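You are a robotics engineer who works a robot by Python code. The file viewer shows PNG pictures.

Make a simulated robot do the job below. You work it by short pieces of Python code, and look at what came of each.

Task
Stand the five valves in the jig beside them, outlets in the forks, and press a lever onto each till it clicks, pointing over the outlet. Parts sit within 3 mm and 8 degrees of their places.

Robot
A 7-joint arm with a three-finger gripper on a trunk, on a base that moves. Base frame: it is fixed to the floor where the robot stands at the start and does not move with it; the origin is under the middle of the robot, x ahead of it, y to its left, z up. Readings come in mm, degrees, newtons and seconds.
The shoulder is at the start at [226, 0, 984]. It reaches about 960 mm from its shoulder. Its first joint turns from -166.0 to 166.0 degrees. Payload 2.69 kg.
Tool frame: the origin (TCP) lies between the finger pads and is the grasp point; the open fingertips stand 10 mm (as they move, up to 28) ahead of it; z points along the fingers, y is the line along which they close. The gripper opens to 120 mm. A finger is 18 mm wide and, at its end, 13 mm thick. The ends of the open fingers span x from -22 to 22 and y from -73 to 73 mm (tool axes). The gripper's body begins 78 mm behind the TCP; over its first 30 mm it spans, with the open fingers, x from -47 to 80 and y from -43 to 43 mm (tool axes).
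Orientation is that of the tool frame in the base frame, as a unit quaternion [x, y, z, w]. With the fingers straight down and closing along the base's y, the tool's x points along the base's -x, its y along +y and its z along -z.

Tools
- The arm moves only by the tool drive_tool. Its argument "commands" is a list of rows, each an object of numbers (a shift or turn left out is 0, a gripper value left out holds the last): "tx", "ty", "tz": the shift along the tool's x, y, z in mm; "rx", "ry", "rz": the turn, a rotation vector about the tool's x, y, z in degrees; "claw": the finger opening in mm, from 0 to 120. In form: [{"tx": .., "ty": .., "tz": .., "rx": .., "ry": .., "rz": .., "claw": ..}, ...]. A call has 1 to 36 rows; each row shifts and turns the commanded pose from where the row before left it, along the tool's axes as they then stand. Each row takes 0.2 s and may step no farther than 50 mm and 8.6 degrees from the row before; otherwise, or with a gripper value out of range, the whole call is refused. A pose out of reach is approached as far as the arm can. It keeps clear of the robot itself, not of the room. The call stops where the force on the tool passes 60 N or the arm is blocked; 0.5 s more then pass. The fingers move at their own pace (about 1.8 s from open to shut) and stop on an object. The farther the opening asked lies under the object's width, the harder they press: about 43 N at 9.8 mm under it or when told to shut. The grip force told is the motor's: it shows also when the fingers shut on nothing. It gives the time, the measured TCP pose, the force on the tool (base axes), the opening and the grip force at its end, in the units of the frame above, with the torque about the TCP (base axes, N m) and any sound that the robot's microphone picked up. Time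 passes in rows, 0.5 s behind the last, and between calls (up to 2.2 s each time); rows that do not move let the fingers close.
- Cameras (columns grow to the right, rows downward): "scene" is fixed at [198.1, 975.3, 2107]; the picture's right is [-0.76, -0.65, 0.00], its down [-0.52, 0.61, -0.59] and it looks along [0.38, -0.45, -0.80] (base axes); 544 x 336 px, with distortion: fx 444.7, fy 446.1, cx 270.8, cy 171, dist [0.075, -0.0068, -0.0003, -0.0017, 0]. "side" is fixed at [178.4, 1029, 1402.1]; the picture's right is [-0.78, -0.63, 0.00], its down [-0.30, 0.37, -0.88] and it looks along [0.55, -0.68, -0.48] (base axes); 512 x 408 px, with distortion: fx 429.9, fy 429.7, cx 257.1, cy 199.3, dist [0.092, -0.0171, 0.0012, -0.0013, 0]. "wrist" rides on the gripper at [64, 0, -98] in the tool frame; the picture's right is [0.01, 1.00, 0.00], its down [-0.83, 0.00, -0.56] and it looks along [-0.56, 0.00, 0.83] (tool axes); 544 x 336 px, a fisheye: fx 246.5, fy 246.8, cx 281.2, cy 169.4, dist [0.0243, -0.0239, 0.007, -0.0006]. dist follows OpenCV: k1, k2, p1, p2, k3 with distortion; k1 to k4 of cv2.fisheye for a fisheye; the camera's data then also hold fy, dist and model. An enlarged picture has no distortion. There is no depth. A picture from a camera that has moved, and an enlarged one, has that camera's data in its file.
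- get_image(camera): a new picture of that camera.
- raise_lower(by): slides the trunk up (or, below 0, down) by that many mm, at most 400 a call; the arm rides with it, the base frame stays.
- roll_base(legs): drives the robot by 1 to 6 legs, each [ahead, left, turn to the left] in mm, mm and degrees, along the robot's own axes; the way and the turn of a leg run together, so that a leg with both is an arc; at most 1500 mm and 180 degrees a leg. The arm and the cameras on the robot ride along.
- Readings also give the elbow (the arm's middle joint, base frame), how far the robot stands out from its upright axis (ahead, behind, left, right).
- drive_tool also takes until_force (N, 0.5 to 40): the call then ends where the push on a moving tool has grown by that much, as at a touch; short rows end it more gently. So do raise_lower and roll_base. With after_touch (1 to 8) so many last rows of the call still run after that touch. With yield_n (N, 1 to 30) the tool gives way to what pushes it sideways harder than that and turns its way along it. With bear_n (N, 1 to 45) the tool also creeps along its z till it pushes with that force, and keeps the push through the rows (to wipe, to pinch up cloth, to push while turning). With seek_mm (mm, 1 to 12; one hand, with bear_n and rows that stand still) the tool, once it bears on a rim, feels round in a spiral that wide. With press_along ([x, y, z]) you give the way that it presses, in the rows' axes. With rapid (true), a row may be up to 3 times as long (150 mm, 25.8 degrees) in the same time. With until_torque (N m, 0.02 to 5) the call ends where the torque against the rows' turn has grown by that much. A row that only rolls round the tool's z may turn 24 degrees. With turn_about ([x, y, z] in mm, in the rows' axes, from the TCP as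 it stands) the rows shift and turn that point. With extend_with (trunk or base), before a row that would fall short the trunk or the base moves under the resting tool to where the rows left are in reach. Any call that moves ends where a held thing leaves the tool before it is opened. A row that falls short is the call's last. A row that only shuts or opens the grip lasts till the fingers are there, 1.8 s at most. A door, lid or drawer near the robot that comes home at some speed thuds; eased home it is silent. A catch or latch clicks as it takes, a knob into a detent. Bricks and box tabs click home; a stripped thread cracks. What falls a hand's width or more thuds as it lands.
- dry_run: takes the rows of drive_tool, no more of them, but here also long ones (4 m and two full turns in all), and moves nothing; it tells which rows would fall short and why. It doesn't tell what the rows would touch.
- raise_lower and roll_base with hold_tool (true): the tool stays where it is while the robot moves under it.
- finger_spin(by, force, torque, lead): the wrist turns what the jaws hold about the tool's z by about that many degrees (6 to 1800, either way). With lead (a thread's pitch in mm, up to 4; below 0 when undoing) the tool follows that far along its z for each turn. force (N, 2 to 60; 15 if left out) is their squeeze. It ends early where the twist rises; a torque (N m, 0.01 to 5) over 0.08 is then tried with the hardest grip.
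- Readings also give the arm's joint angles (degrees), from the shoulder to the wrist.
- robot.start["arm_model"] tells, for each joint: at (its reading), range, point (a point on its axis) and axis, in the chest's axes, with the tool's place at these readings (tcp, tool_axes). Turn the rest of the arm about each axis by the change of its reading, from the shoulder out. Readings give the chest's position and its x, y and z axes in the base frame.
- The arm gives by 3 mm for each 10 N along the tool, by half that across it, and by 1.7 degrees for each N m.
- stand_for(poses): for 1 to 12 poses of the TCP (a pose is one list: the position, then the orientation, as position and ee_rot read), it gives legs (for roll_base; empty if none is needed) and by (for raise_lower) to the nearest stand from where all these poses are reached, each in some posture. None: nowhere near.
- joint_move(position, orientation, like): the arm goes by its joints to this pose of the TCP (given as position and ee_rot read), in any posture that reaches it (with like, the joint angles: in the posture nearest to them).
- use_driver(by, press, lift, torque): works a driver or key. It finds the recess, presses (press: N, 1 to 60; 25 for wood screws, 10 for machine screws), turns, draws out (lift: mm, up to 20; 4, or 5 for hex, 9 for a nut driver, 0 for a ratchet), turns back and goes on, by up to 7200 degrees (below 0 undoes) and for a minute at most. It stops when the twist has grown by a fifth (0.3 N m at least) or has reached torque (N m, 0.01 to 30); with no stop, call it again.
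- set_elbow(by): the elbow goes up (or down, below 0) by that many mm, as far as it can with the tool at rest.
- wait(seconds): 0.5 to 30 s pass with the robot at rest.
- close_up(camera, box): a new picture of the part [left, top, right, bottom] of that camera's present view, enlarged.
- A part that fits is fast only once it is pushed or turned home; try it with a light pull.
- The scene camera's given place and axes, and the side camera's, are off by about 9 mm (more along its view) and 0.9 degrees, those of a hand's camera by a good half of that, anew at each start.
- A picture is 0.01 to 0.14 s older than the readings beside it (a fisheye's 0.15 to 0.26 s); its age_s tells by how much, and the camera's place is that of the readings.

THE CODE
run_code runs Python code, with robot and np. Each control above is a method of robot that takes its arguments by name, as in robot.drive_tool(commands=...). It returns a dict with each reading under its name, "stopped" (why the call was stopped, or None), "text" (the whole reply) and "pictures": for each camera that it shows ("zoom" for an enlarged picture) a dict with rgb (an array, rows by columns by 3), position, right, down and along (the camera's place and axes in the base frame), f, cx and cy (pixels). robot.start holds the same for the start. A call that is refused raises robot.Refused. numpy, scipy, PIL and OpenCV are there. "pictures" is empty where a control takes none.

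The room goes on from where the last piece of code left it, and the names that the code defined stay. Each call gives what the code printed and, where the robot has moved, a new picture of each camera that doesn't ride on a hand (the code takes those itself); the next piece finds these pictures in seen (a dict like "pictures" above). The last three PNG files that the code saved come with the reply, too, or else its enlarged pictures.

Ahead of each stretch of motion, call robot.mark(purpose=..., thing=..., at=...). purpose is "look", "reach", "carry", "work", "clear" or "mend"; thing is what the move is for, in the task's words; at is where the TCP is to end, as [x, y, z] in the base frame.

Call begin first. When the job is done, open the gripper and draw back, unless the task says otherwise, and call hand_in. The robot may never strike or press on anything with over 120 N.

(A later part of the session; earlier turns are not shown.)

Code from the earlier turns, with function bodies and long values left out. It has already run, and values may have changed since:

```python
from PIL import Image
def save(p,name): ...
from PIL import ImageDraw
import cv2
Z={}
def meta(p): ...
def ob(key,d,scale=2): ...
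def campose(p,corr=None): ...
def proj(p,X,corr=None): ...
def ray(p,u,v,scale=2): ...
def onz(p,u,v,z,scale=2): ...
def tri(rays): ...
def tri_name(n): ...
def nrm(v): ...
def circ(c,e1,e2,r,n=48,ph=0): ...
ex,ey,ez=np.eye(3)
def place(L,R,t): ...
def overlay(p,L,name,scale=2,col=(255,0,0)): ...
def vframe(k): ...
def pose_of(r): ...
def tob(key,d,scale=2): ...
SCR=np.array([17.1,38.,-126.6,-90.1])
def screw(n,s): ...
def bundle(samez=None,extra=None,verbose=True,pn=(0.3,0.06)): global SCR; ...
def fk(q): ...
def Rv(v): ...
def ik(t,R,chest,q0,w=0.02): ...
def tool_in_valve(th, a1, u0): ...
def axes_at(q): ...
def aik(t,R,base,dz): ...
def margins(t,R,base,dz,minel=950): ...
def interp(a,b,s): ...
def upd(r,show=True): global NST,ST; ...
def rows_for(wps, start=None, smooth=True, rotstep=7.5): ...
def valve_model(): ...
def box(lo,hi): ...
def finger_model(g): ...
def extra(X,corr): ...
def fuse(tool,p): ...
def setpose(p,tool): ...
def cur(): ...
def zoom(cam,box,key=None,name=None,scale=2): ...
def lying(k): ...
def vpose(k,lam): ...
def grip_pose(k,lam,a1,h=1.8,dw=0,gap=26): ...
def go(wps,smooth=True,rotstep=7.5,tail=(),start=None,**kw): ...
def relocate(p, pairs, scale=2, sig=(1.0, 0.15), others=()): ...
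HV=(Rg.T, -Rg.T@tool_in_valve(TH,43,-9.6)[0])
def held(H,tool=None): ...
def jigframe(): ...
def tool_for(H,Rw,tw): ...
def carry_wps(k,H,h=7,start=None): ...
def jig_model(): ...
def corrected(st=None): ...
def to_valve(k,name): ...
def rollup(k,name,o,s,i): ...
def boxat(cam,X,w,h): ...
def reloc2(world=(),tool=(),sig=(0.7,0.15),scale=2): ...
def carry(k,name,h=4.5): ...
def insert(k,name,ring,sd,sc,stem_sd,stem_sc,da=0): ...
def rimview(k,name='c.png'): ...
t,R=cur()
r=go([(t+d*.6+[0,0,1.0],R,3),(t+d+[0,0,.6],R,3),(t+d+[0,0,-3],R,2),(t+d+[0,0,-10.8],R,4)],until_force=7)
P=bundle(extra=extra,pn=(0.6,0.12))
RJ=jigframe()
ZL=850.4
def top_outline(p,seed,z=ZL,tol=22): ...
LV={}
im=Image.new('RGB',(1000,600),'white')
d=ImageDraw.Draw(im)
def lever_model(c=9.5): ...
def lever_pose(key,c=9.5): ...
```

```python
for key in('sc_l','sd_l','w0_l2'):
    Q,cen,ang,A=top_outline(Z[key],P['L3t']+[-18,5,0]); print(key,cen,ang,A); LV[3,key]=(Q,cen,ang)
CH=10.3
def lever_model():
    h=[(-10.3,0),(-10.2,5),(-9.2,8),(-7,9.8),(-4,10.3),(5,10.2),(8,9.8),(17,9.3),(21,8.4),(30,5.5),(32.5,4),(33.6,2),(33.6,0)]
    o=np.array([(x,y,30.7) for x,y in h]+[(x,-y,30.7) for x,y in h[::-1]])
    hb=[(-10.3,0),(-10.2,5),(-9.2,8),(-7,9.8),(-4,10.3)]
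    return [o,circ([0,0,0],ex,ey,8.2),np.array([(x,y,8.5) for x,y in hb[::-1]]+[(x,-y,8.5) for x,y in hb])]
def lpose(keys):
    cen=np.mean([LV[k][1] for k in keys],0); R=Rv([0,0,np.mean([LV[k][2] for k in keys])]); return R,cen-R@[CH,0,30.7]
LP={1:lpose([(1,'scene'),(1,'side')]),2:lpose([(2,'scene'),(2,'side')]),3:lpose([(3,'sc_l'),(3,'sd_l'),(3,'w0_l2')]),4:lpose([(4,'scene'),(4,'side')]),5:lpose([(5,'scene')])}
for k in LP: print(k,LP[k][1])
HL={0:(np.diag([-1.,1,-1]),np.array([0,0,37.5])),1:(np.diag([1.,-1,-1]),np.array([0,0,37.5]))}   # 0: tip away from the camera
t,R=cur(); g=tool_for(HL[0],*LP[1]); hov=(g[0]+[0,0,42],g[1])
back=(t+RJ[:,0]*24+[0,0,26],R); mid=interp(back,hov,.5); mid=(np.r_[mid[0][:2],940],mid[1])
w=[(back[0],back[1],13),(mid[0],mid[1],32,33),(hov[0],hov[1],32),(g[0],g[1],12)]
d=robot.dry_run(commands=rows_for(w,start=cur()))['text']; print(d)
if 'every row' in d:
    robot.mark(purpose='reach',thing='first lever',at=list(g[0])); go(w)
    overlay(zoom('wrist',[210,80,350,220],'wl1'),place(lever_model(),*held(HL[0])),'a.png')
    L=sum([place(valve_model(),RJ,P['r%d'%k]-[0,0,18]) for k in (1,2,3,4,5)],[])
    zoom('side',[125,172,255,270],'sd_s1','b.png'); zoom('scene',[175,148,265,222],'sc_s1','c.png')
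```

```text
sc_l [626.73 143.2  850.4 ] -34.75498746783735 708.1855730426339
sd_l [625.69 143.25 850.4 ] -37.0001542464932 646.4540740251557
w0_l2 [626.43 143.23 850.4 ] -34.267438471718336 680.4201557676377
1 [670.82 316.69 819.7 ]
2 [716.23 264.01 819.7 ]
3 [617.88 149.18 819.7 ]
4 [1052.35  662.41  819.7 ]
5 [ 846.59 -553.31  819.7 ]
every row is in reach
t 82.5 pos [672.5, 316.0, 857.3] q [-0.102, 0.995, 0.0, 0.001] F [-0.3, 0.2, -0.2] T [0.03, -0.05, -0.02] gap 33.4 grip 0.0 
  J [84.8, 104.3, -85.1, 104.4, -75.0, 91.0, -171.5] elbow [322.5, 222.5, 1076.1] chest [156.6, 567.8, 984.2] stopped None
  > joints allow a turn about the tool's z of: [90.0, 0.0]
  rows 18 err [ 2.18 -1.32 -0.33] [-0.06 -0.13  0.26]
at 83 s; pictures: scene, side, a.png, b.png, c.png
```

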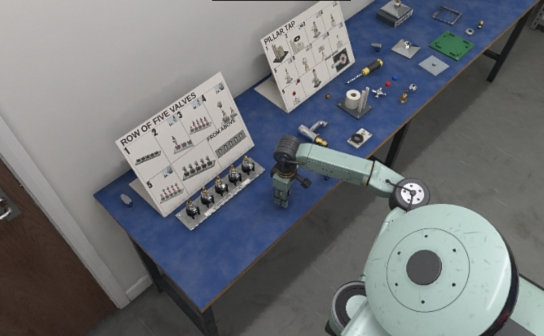

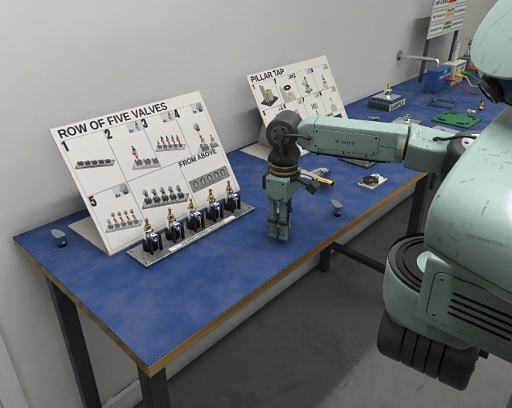

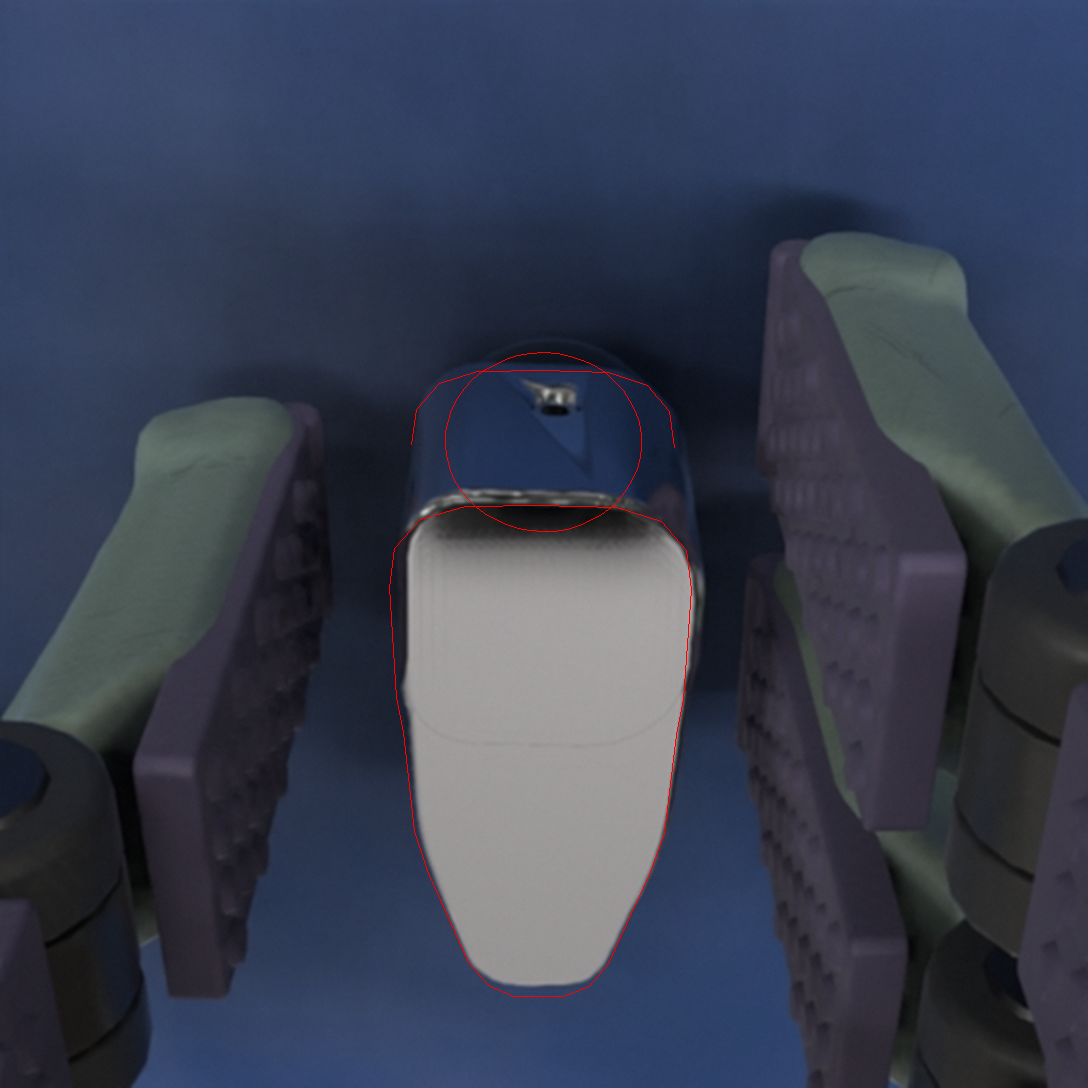

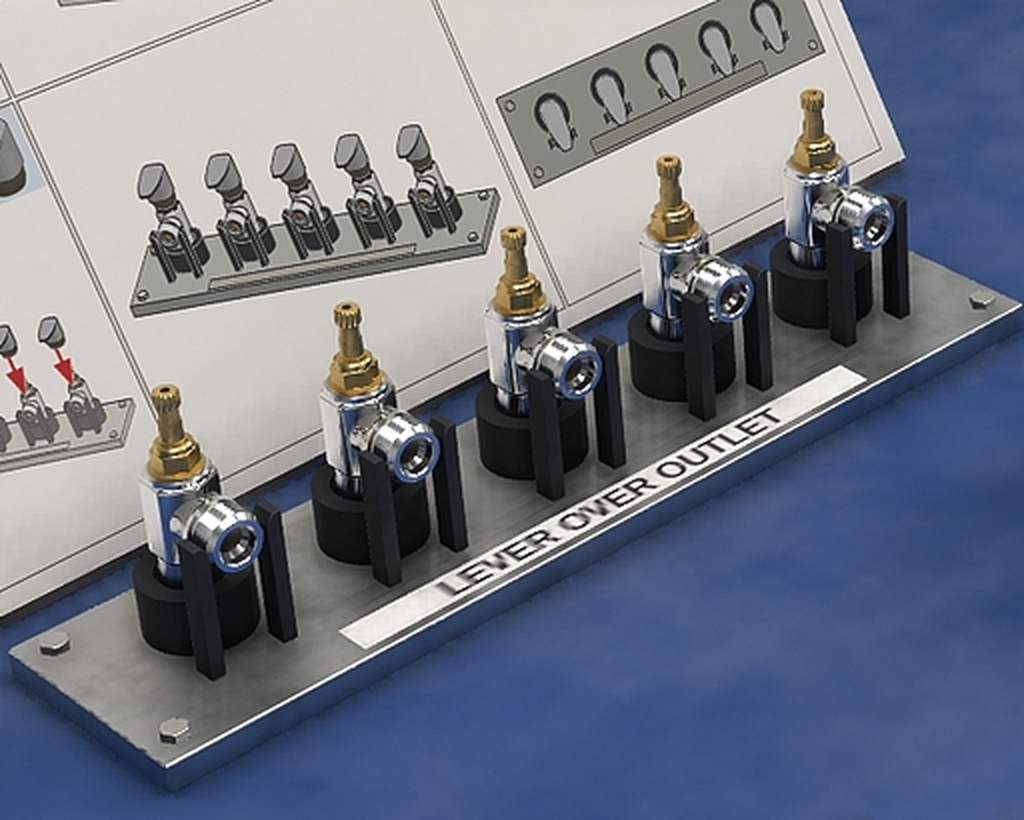

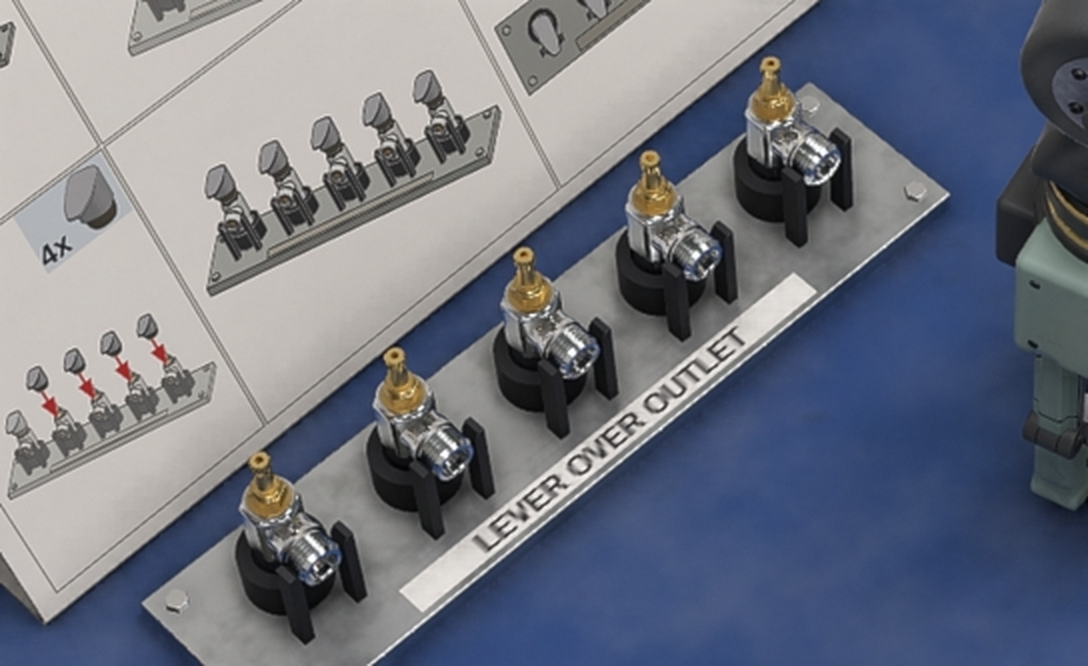

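```python
ob('sd_s1',dict(top1=(165,389),top2=(347,307),top3=(513,231),top4=(669,159),top5=(812,93)))
ob('sc_s1',dict(top1=(260,460),top2=(393,355),top3=(524,255),top4=(650,158),top5=(770,64)))
TOP={k:tri_name('top%d'%k)[0] for k in range(1,6)}
for k in TOP: print(k,TOP[k],TOP[k]-P['r%d'%k])
upd(robot.drive_tool(commands=[dict(claw=8)]))
overlay(zoom('wrist',[210,80,350,220],'wlg1'),place(lever_model(),*held(HL[0])),'a.png')
overlay(zoom('side',boxat('side',cur()[0]-[0,0,15],50,40),'sdlg1'),place(lever_model(),*held(HL[0])),'b.png')
def yaw_of(R): return np.degrees(np.arctan2(R[1,0],R[0,0]))
def turn_path(a,b,sign,zc,lift,drop,f0=0.12,f1=0.06,v=30,claw=None):
    # up, across at height zc, down; yaw turns the given way round all along
    dy=(yaw_of(b[1])-yaw_of(a[1]))%360
    if sign<0: dy-=360
    if sign==0: dy=(dy+180)%360-180
    Rb0=Rv([0,0,-dy])@b[1]
    def Rs(s): return Rv([0,0,dy*s])@interp(a,(b[0],Rb0),s)[1]
    A=a[0]+[0,0,lift]; B=b[0]+[0,0,drop]; M1=A+(B-A)*.35; M1[2]=zc; M2=A+(B-A)*.7; M2[2]=zc; f=1-f0-f1
    return [(A,Rs(f0),15,claw),(M1,Rs(f0+f*.35),v),(M2,Rs(f0+f*.7),v),(B,Rs(1-f1),v),(b[0],Rs(1),9)]
b=tool_for(HL[0],RJ,TOP[2]+[0,0,6])
w=turn_path(cur(),b,-1,965,40,12,f1=0.02)
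rows=rows_for(w,start=cur(),rotstep=8.4); print(len(rows),robot.dry_run(commands=rows)['text'])
```

```text
1 [872.35 552.48 909.33] [-1.06  0.64 61.24]
2 [868.36 490.4  908.72] [-0.26  0.41 60.95]
3 [863.44 428.98 908.76] [-0.25  0.29 60.92]
4 [858.6  367.16 908.9 ] [-0.72  0.85 61.  ]
5 [854.17 305.45 908.99] [ 0.34  0.27 61.2 ]
t 83.5 pos [672.6, 316.0, 857.2] q [-0.102, 0.995, 0.0, 0.001] F [0.3, -0.2, -0.4] T [0.02, 0.01, 0.0] gap 21.2 grip 37.3 
  J [84.8, 104.2, -85.1, 104.4, -75.0, 91.0, -171.5] elbow [322.5, 222.5, 1076.1] chest [156.6, 567.8, 984.2] stopped None
  > mean force: [0.11, -0.04, 0.07]
  > joints allow a turn about the tool's z of: [90.0, 0.0]
29 every row is in reach
at 84 s; pictures: scene, side, a.png, b.png
```

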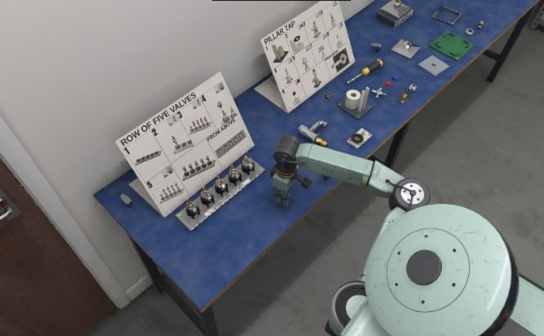

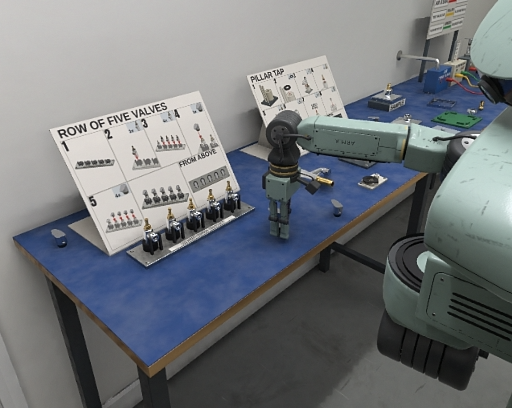

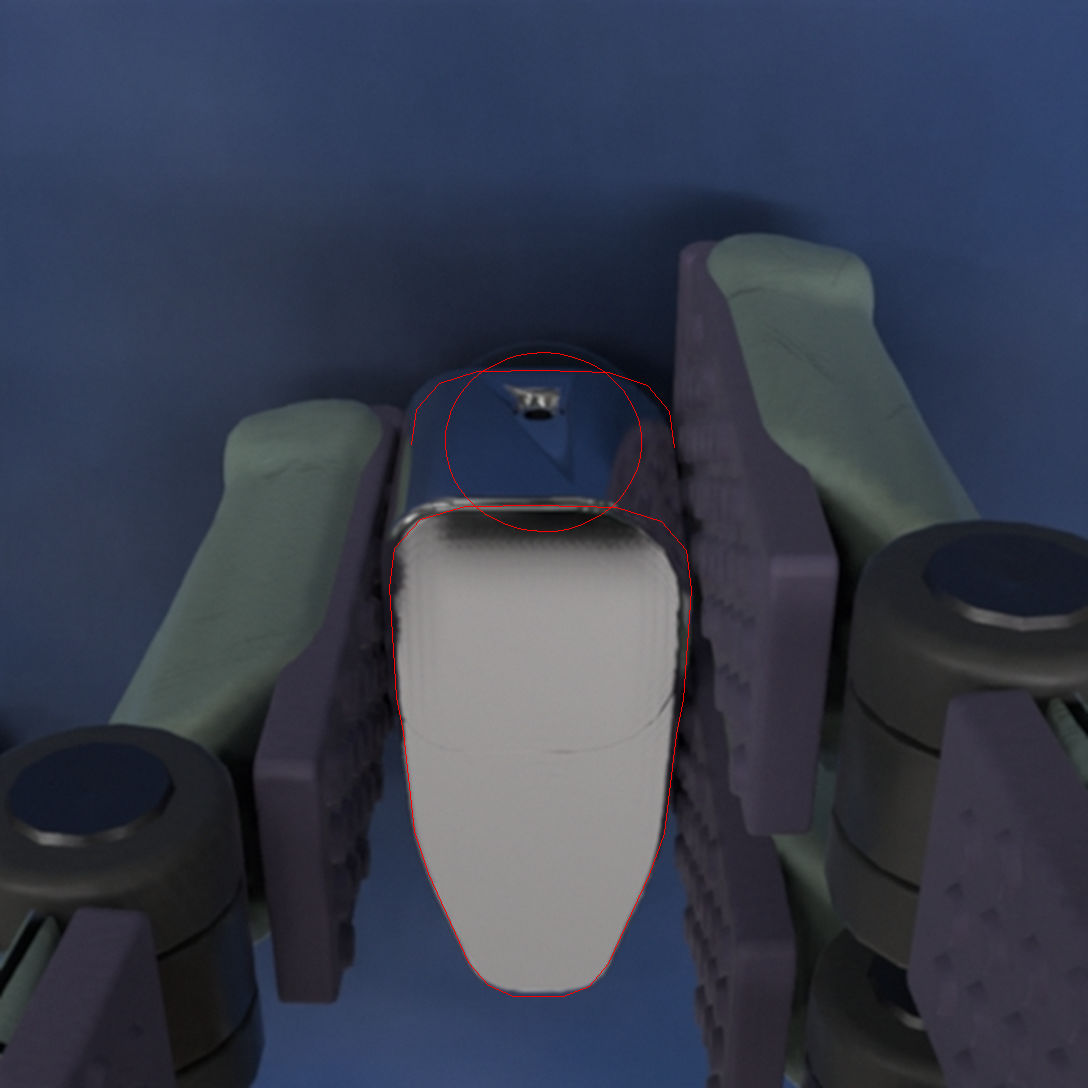

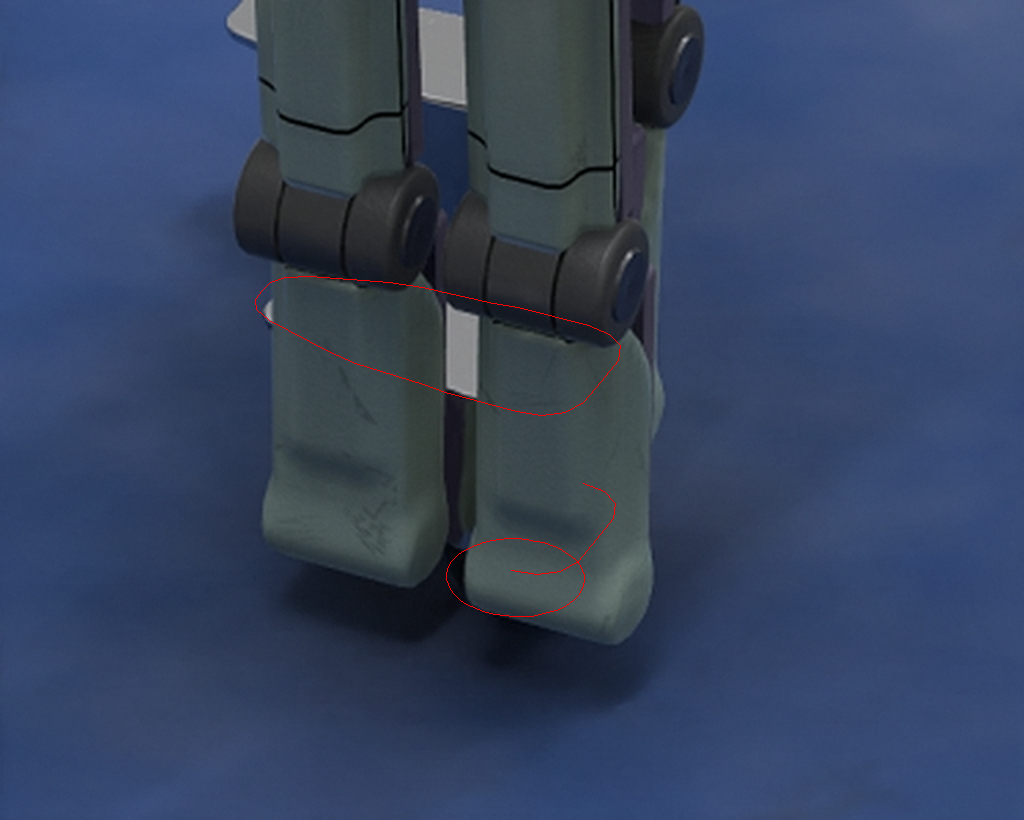

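```python
H=(HL[0][0],np.array([0.1,-0.4,37.5]))
b=tool_for(H,RJ,TOP[2]+[0,0,6])
w=turn_path(cur(),b,-1,965,40,12,f1=0.02)
robot.mark(purpose='carry',thing='first lever',at=list(b[0]))
go(w,rotstep=8.4)
def lever_views(k,H,tag):
    L=place(lever_model(),*held(H))+place(valve_model()[-6:],RJ,TOP[k]-[0,0,78.8])+place(jig_model()[:1],RJ,P['r%d'%k])
    overlay(zoom('wrist',[200,20,360,200],'w'+tag),L,'a.png')
    overlay(zoom('side',boxat('side',TOP[k]+[0,0,8],50,40),'sd'+tag),L,'b.png'); overlay(zoom('scene',boxat('scene',TOP[k]+[0,0,40],90,56),'sc'+tag),L,'c.png')
lever_views(2,H,'lh2')
```

```text
t 89.8 pos [866.6, 491.5, 952.7] q [0.999, -0.037, 0.002, -0.001] F [0.6, 0.0, -0.2] T [0.0, 0.04, 0.01] gap 21.2 grip 42.5 
  J [41.2, 114.1, -93.7, 64.6, -66.6, 96.7, 28.3] elbow [524.8, 379.7, 1128.7] chest [156.9, 566.3, 985.7] stopped None
  > joints allow a turn about the tool's z of: [150.0, -200.0]
  rows 29 err [-2.01  2.32  0.49] [ 0.13 -0.26  0.11]
at 90 s; pictures: scene, side, a.png, b.png, c.png
```

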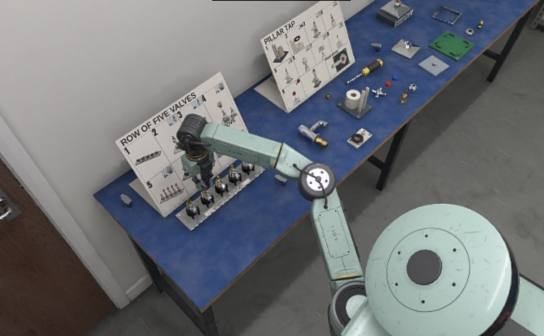

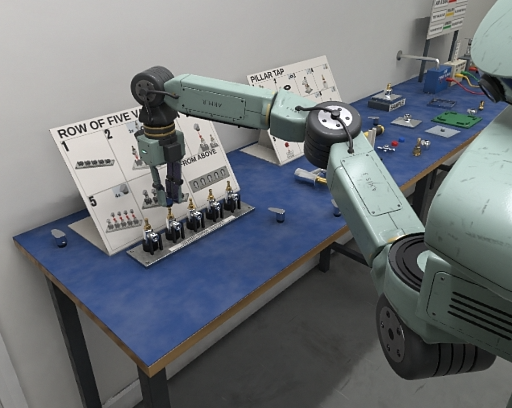

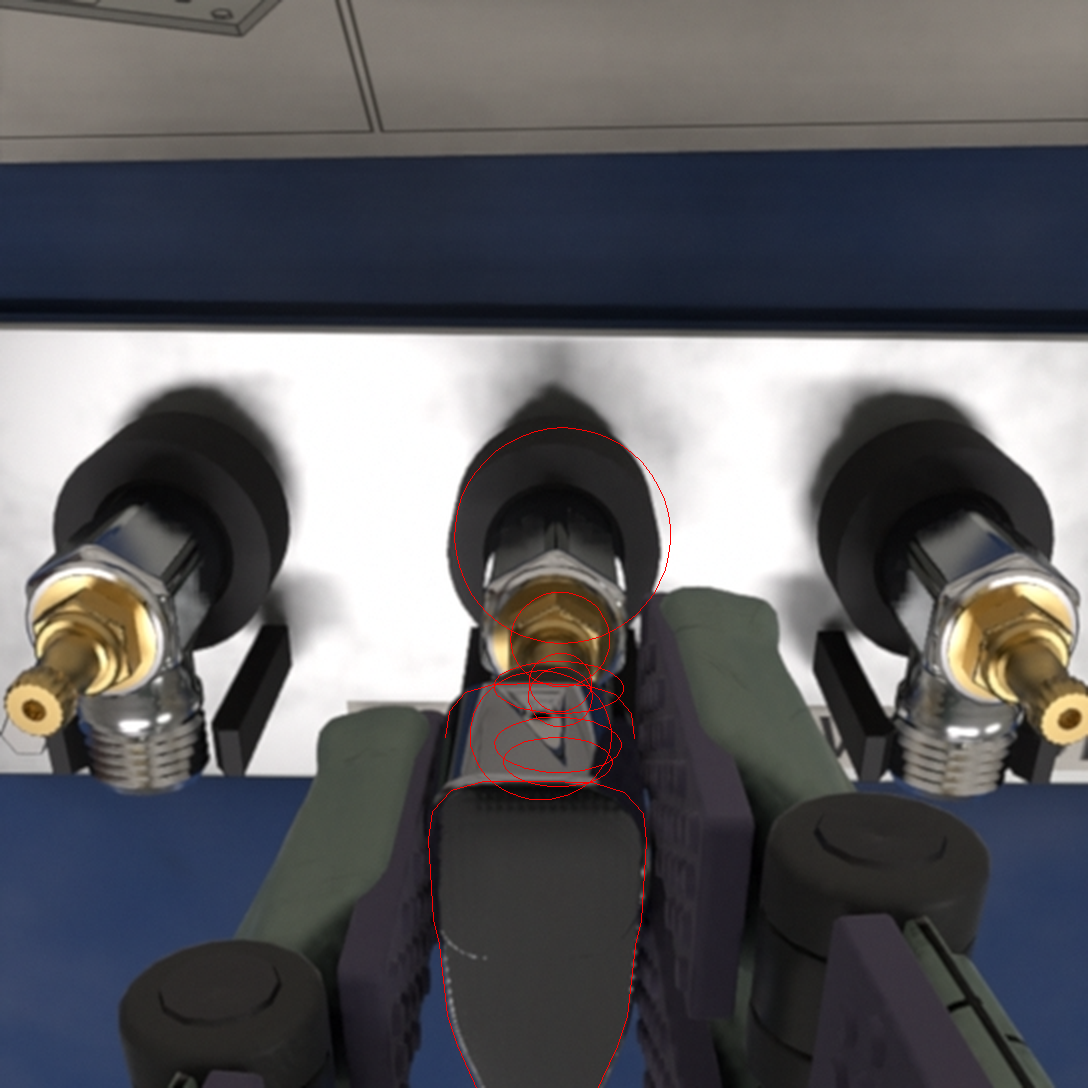

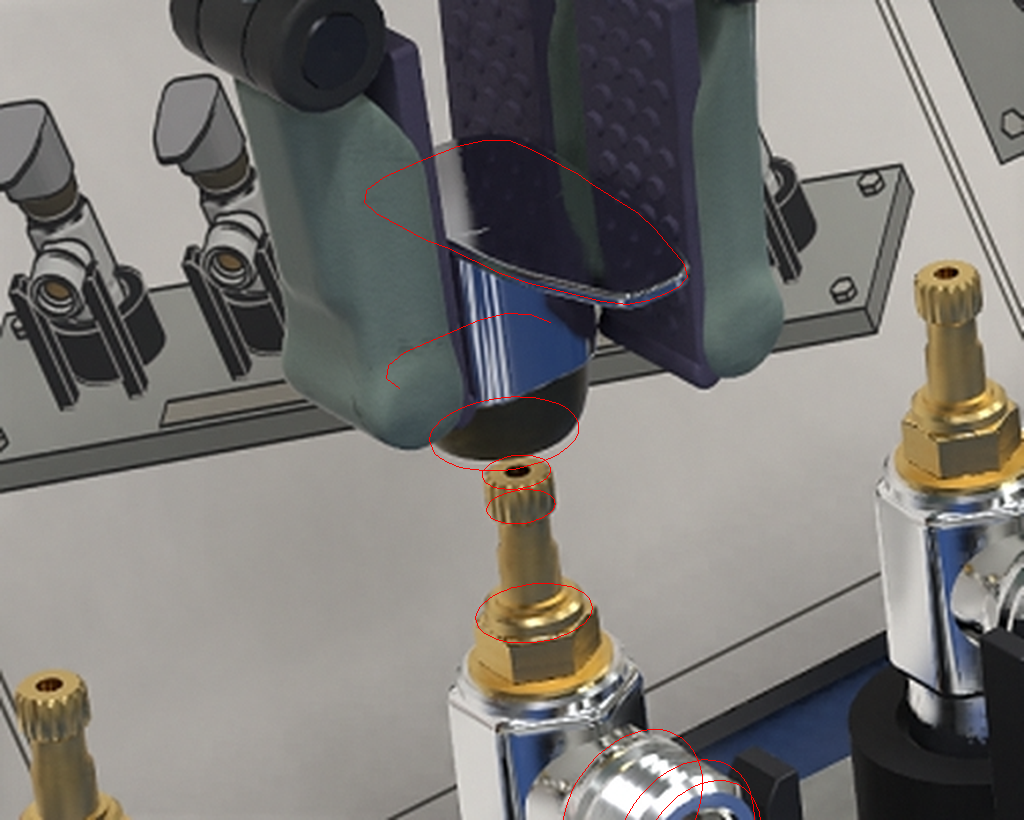

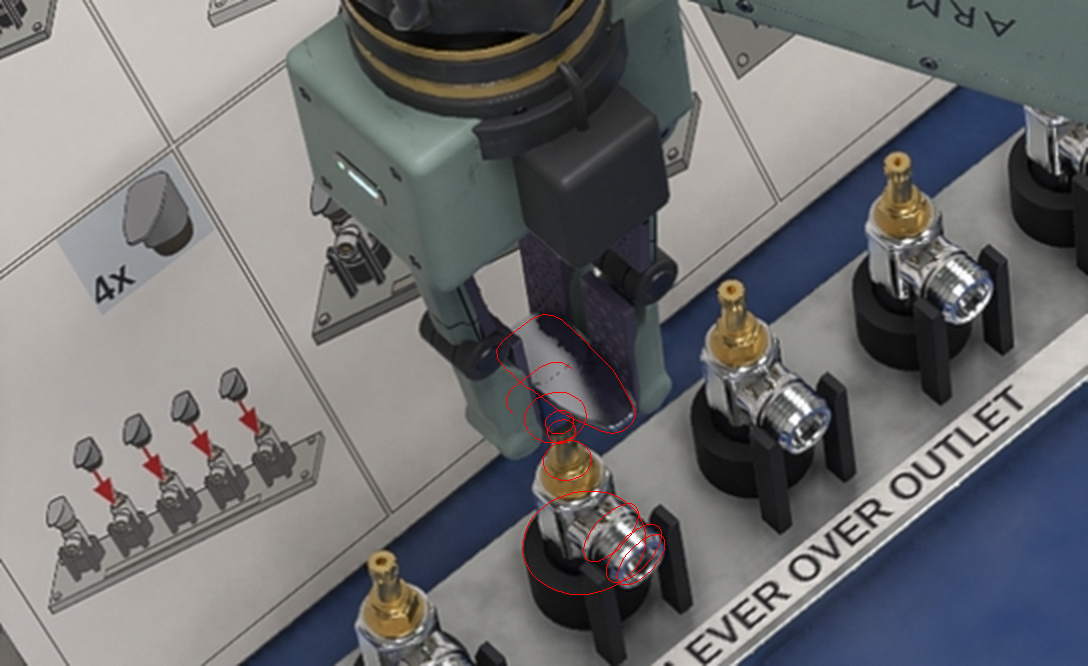

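```python
st=reloc2([('wlh2',TOP[1],(34,711)),('wlh2',TOP[3],(1068,718))],[('sclh2',screw(n,SCR),uv) for n,uv in dict(b=(306,93),d=(329,177),a=(396,175),c=(415,261)).items()])
Rw,tw=held(H,st); print(tw-TOP[2],Rw[:,2]*100,yaw_of(Rw))
q=dict(Z['wlh2']); setpose(q,st); L=place(lever_model(),Rw,tw)+place(valve_model()[-3:],RJ,TOP[2]-[0,0,78.8])+place(jig_model()[:1],RJ,P['r2'])
overlay(q,L,'a.png'); overlay(Z['sdlh2'],L,'b.png')
```

```text
shift [ 0.91 -0.8  -0.51 -0.01 -0.18  0.07] res [-0.4 -0.   0.6 -0.7 -0.3 -0.4 -1.1  1.5  0.1 -1.2  0.2 -0.5]
[-0.82  1.6   5.99] [ -0.77  -0.21 100.  ] 175.73643718201578
at 90 s; pictures: a.png, b.png
```

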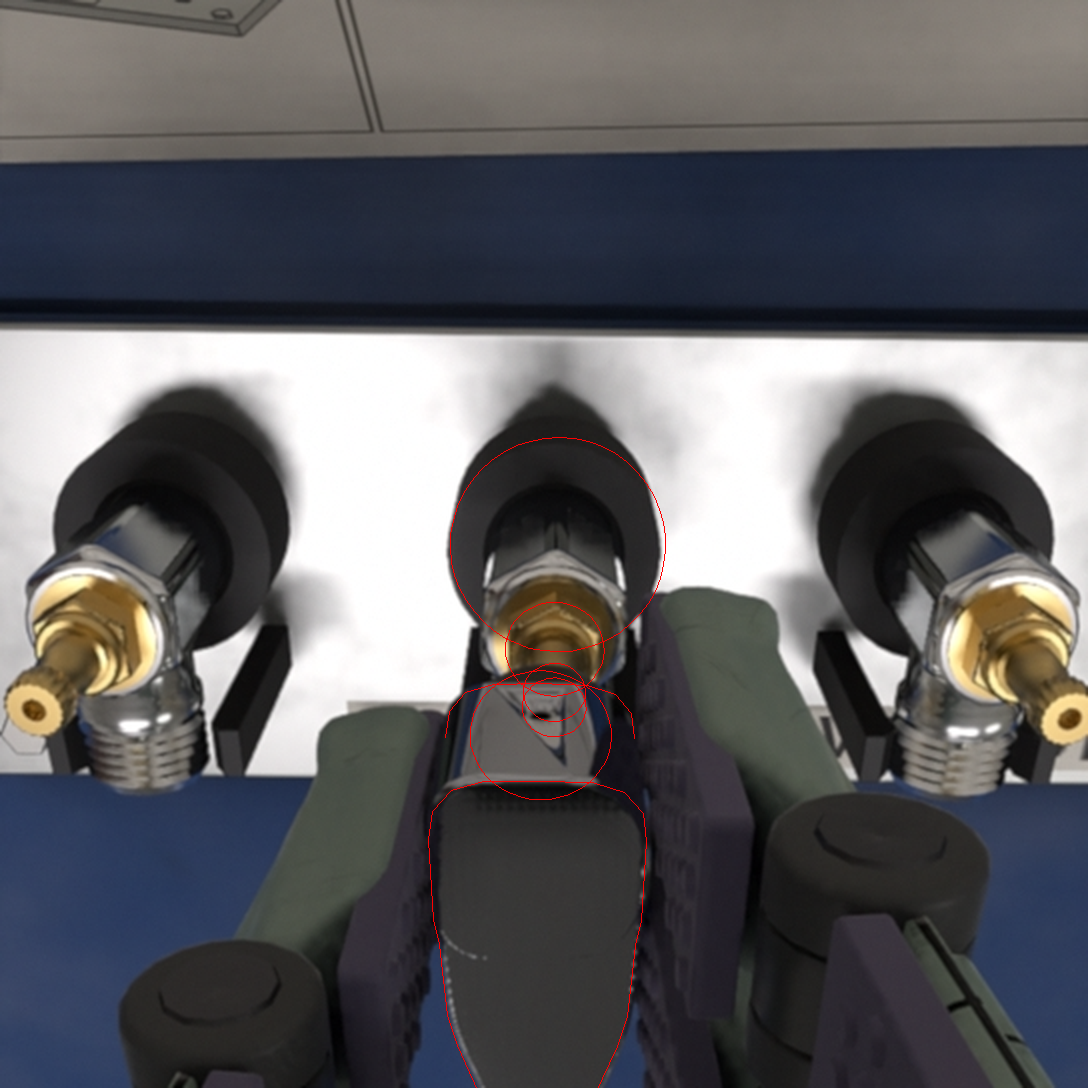

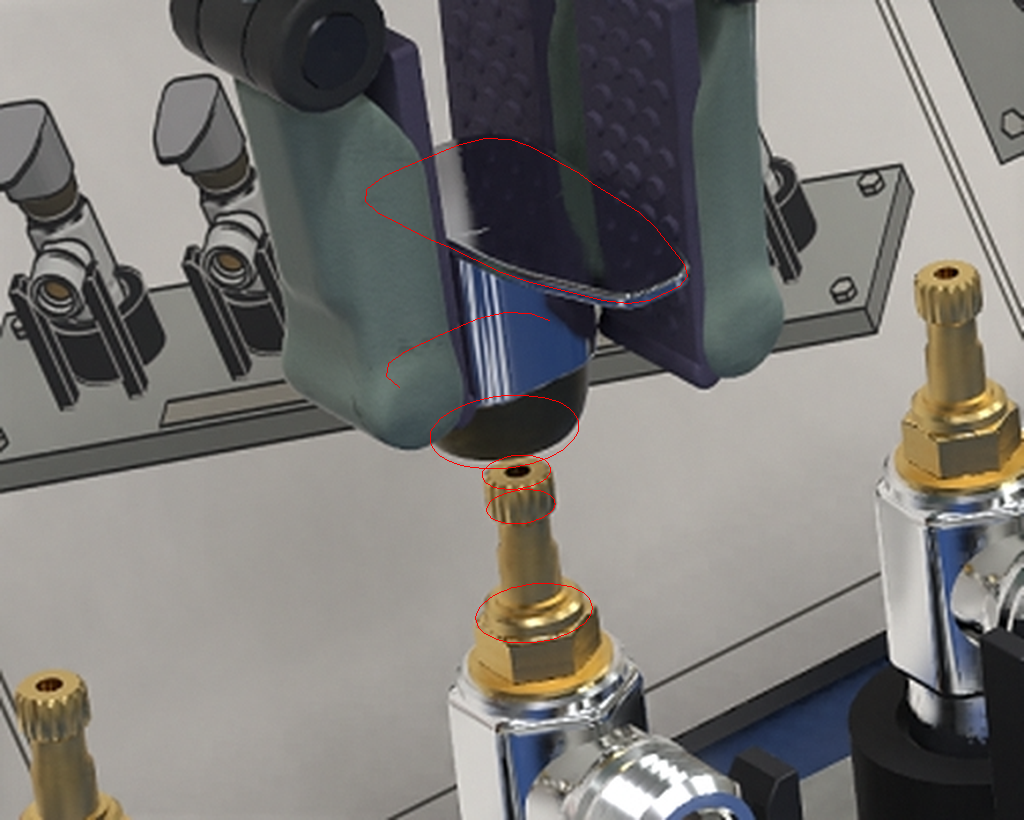

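```python
d=tw-TOP[2]; t,R=st
robot.mark(purpose='work',thing='first lever',at=list(t-d+[0,0,-18]))
r=go([(t-d+[0,0,3],R,2),(t-d+[0,0,-3],R,2),(t-d+[0,0,-24],R,3)],start=st,until_force=8)
print('depth',held(H)[1]-TOP[2])
lever_views(2,H,'lp2')
```

```text
t 92.4 pos [866.9, 491.3, 937.4] q [0.999, -0.037, 0.002, -0.001] F [0.1, -0.3, 2.3] T [0.0, 0.01, 0.02] gap 21.2 grip 42.8 
  J [41.7, 113.0, -94.3, 65.9, -67.3, 95.3, 28.7] elbow [532.6, 371.7, 1125.9] chest [156.8, 566.4, 985.7] stopped stopped in row 11: the force on the tool changed by as much as was asked; the commanded pose now lies on the row's line, as far along as the tool got
  > joints allow a turn about the tool's z of: [150.0, -200.0]
  > stopped in row 11: the force on the tool changed by as much as was asked; the commanded pose now lies on the row's line, as far along as the tool got
  rows 13 err [-1.24  0.78 14.96] [ 0.01  0.19 -0.03]
depth [-1.36  0.79 -9.05]
at 92 s; pictures: scene, side, a.png, b.png, c.png
```

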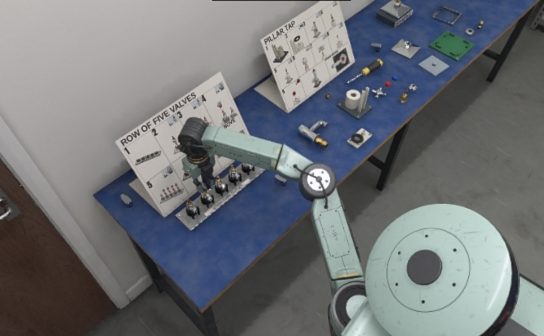

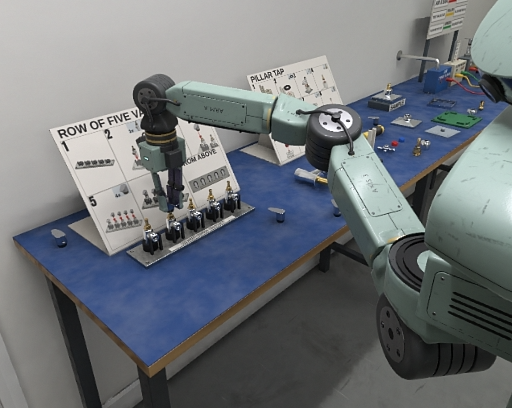

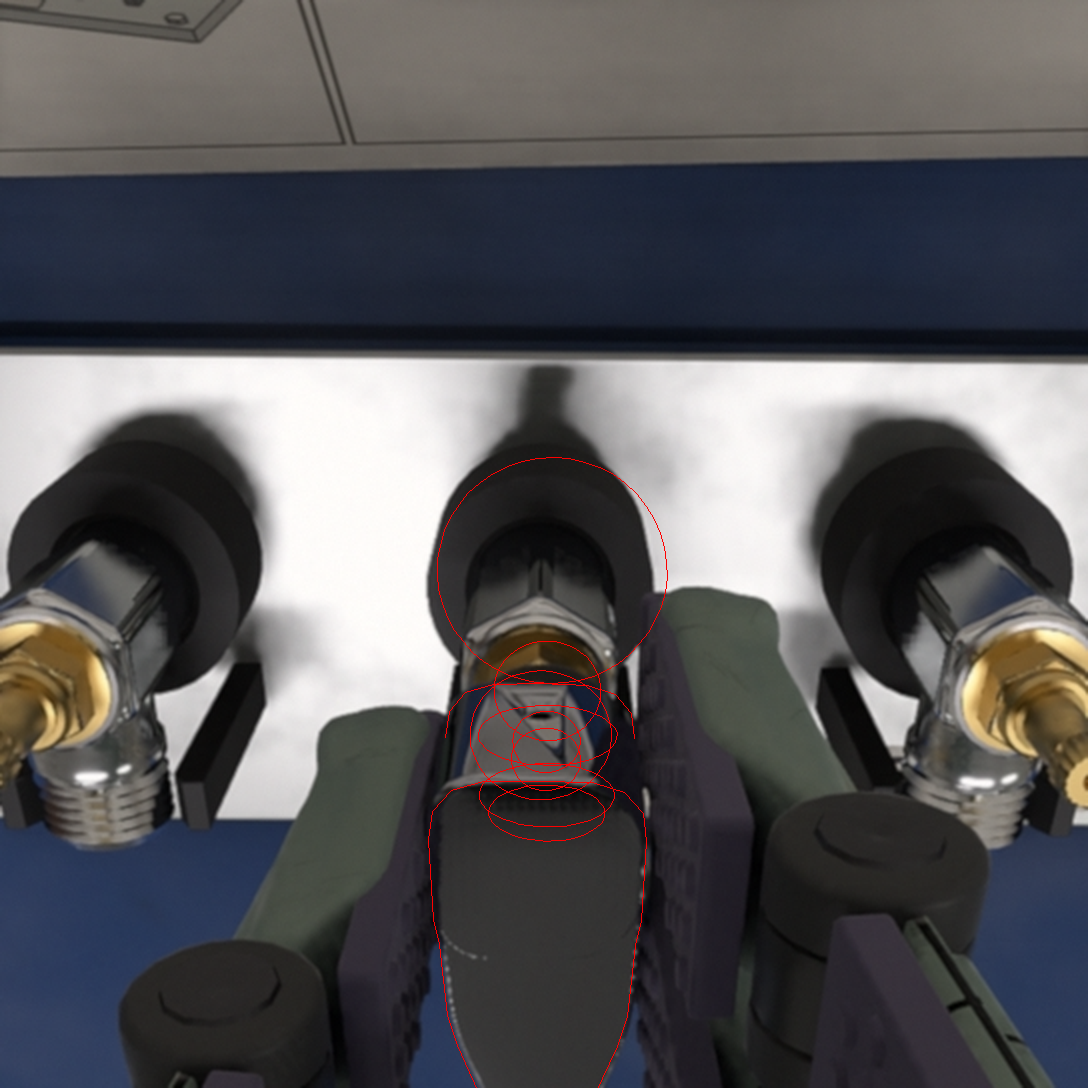

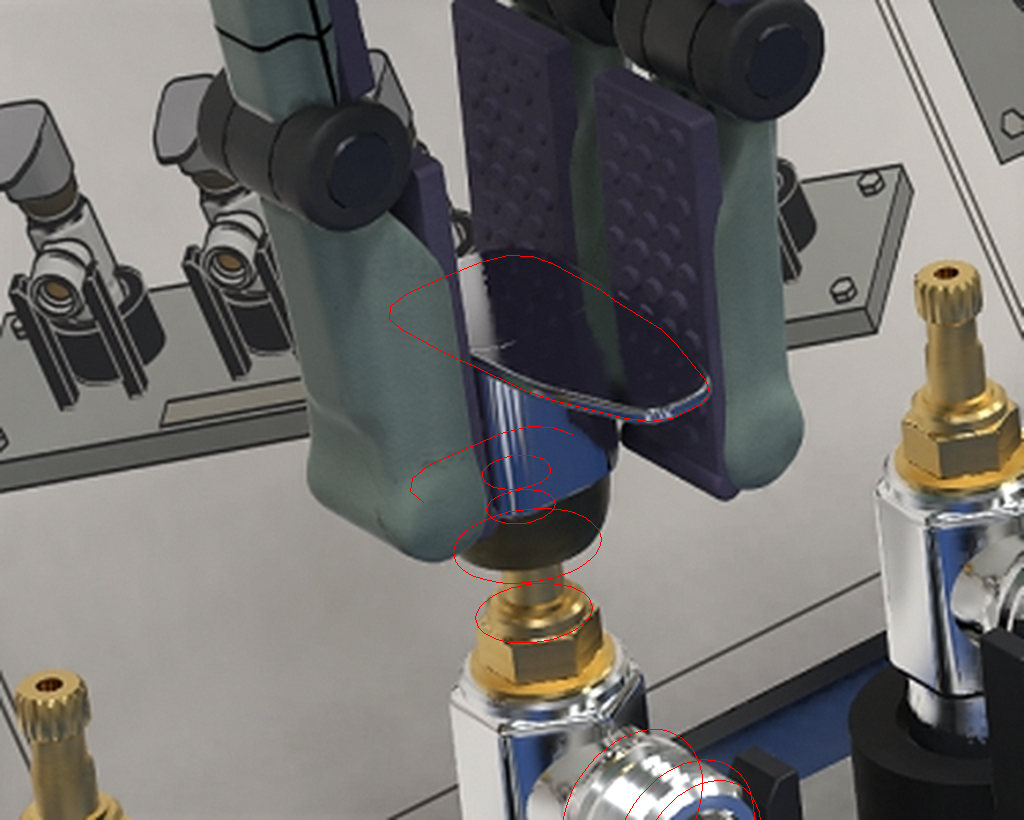

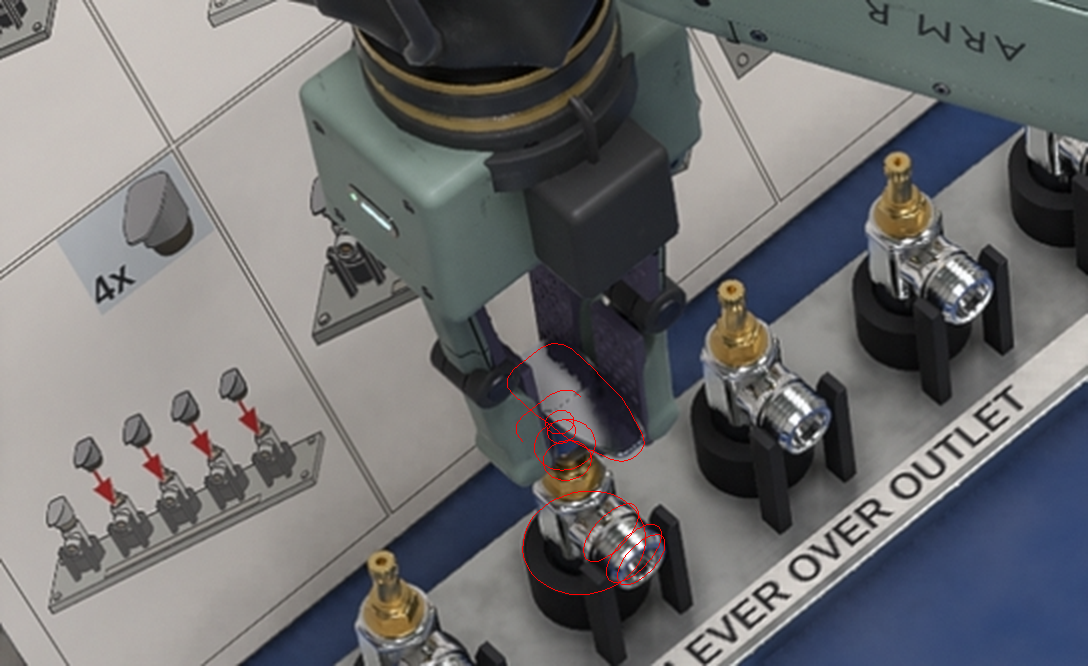

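```python
robot.mark(purpose='work',thing='first lever',at=list(cur()[0]+[0,0,-5]))
r=upd(robot.drive_tool(commands=[dict(tz=1.8)]*10,until_force=30))
print('depth',held(H)[1]-TOP[2])
lever_views(2,H,'lq2')
```

```text
t 94.8 pos [868.3, 490.5, 928.5] q [0.999, -0.038, 0.007, -0.002] F [1.0, 1.2, 19.2] T [0.01, -0.08, 0.0] gap 21.2 grip 42.4 
  J [42.1, 112.3, -94.5, 66.9, -67.9, 94.1, 29.1] elbow [528.5, 367.0, 1116.9] chest [155.1, 566.8, 986.6] stopped None
  > joints allow a turn about the tool's z of: [150.0, -200.0]
depth [  0.44   1.5  -17.6 ]
at 95 s; pictures: scene, side, a.png, b.png, c.png
```

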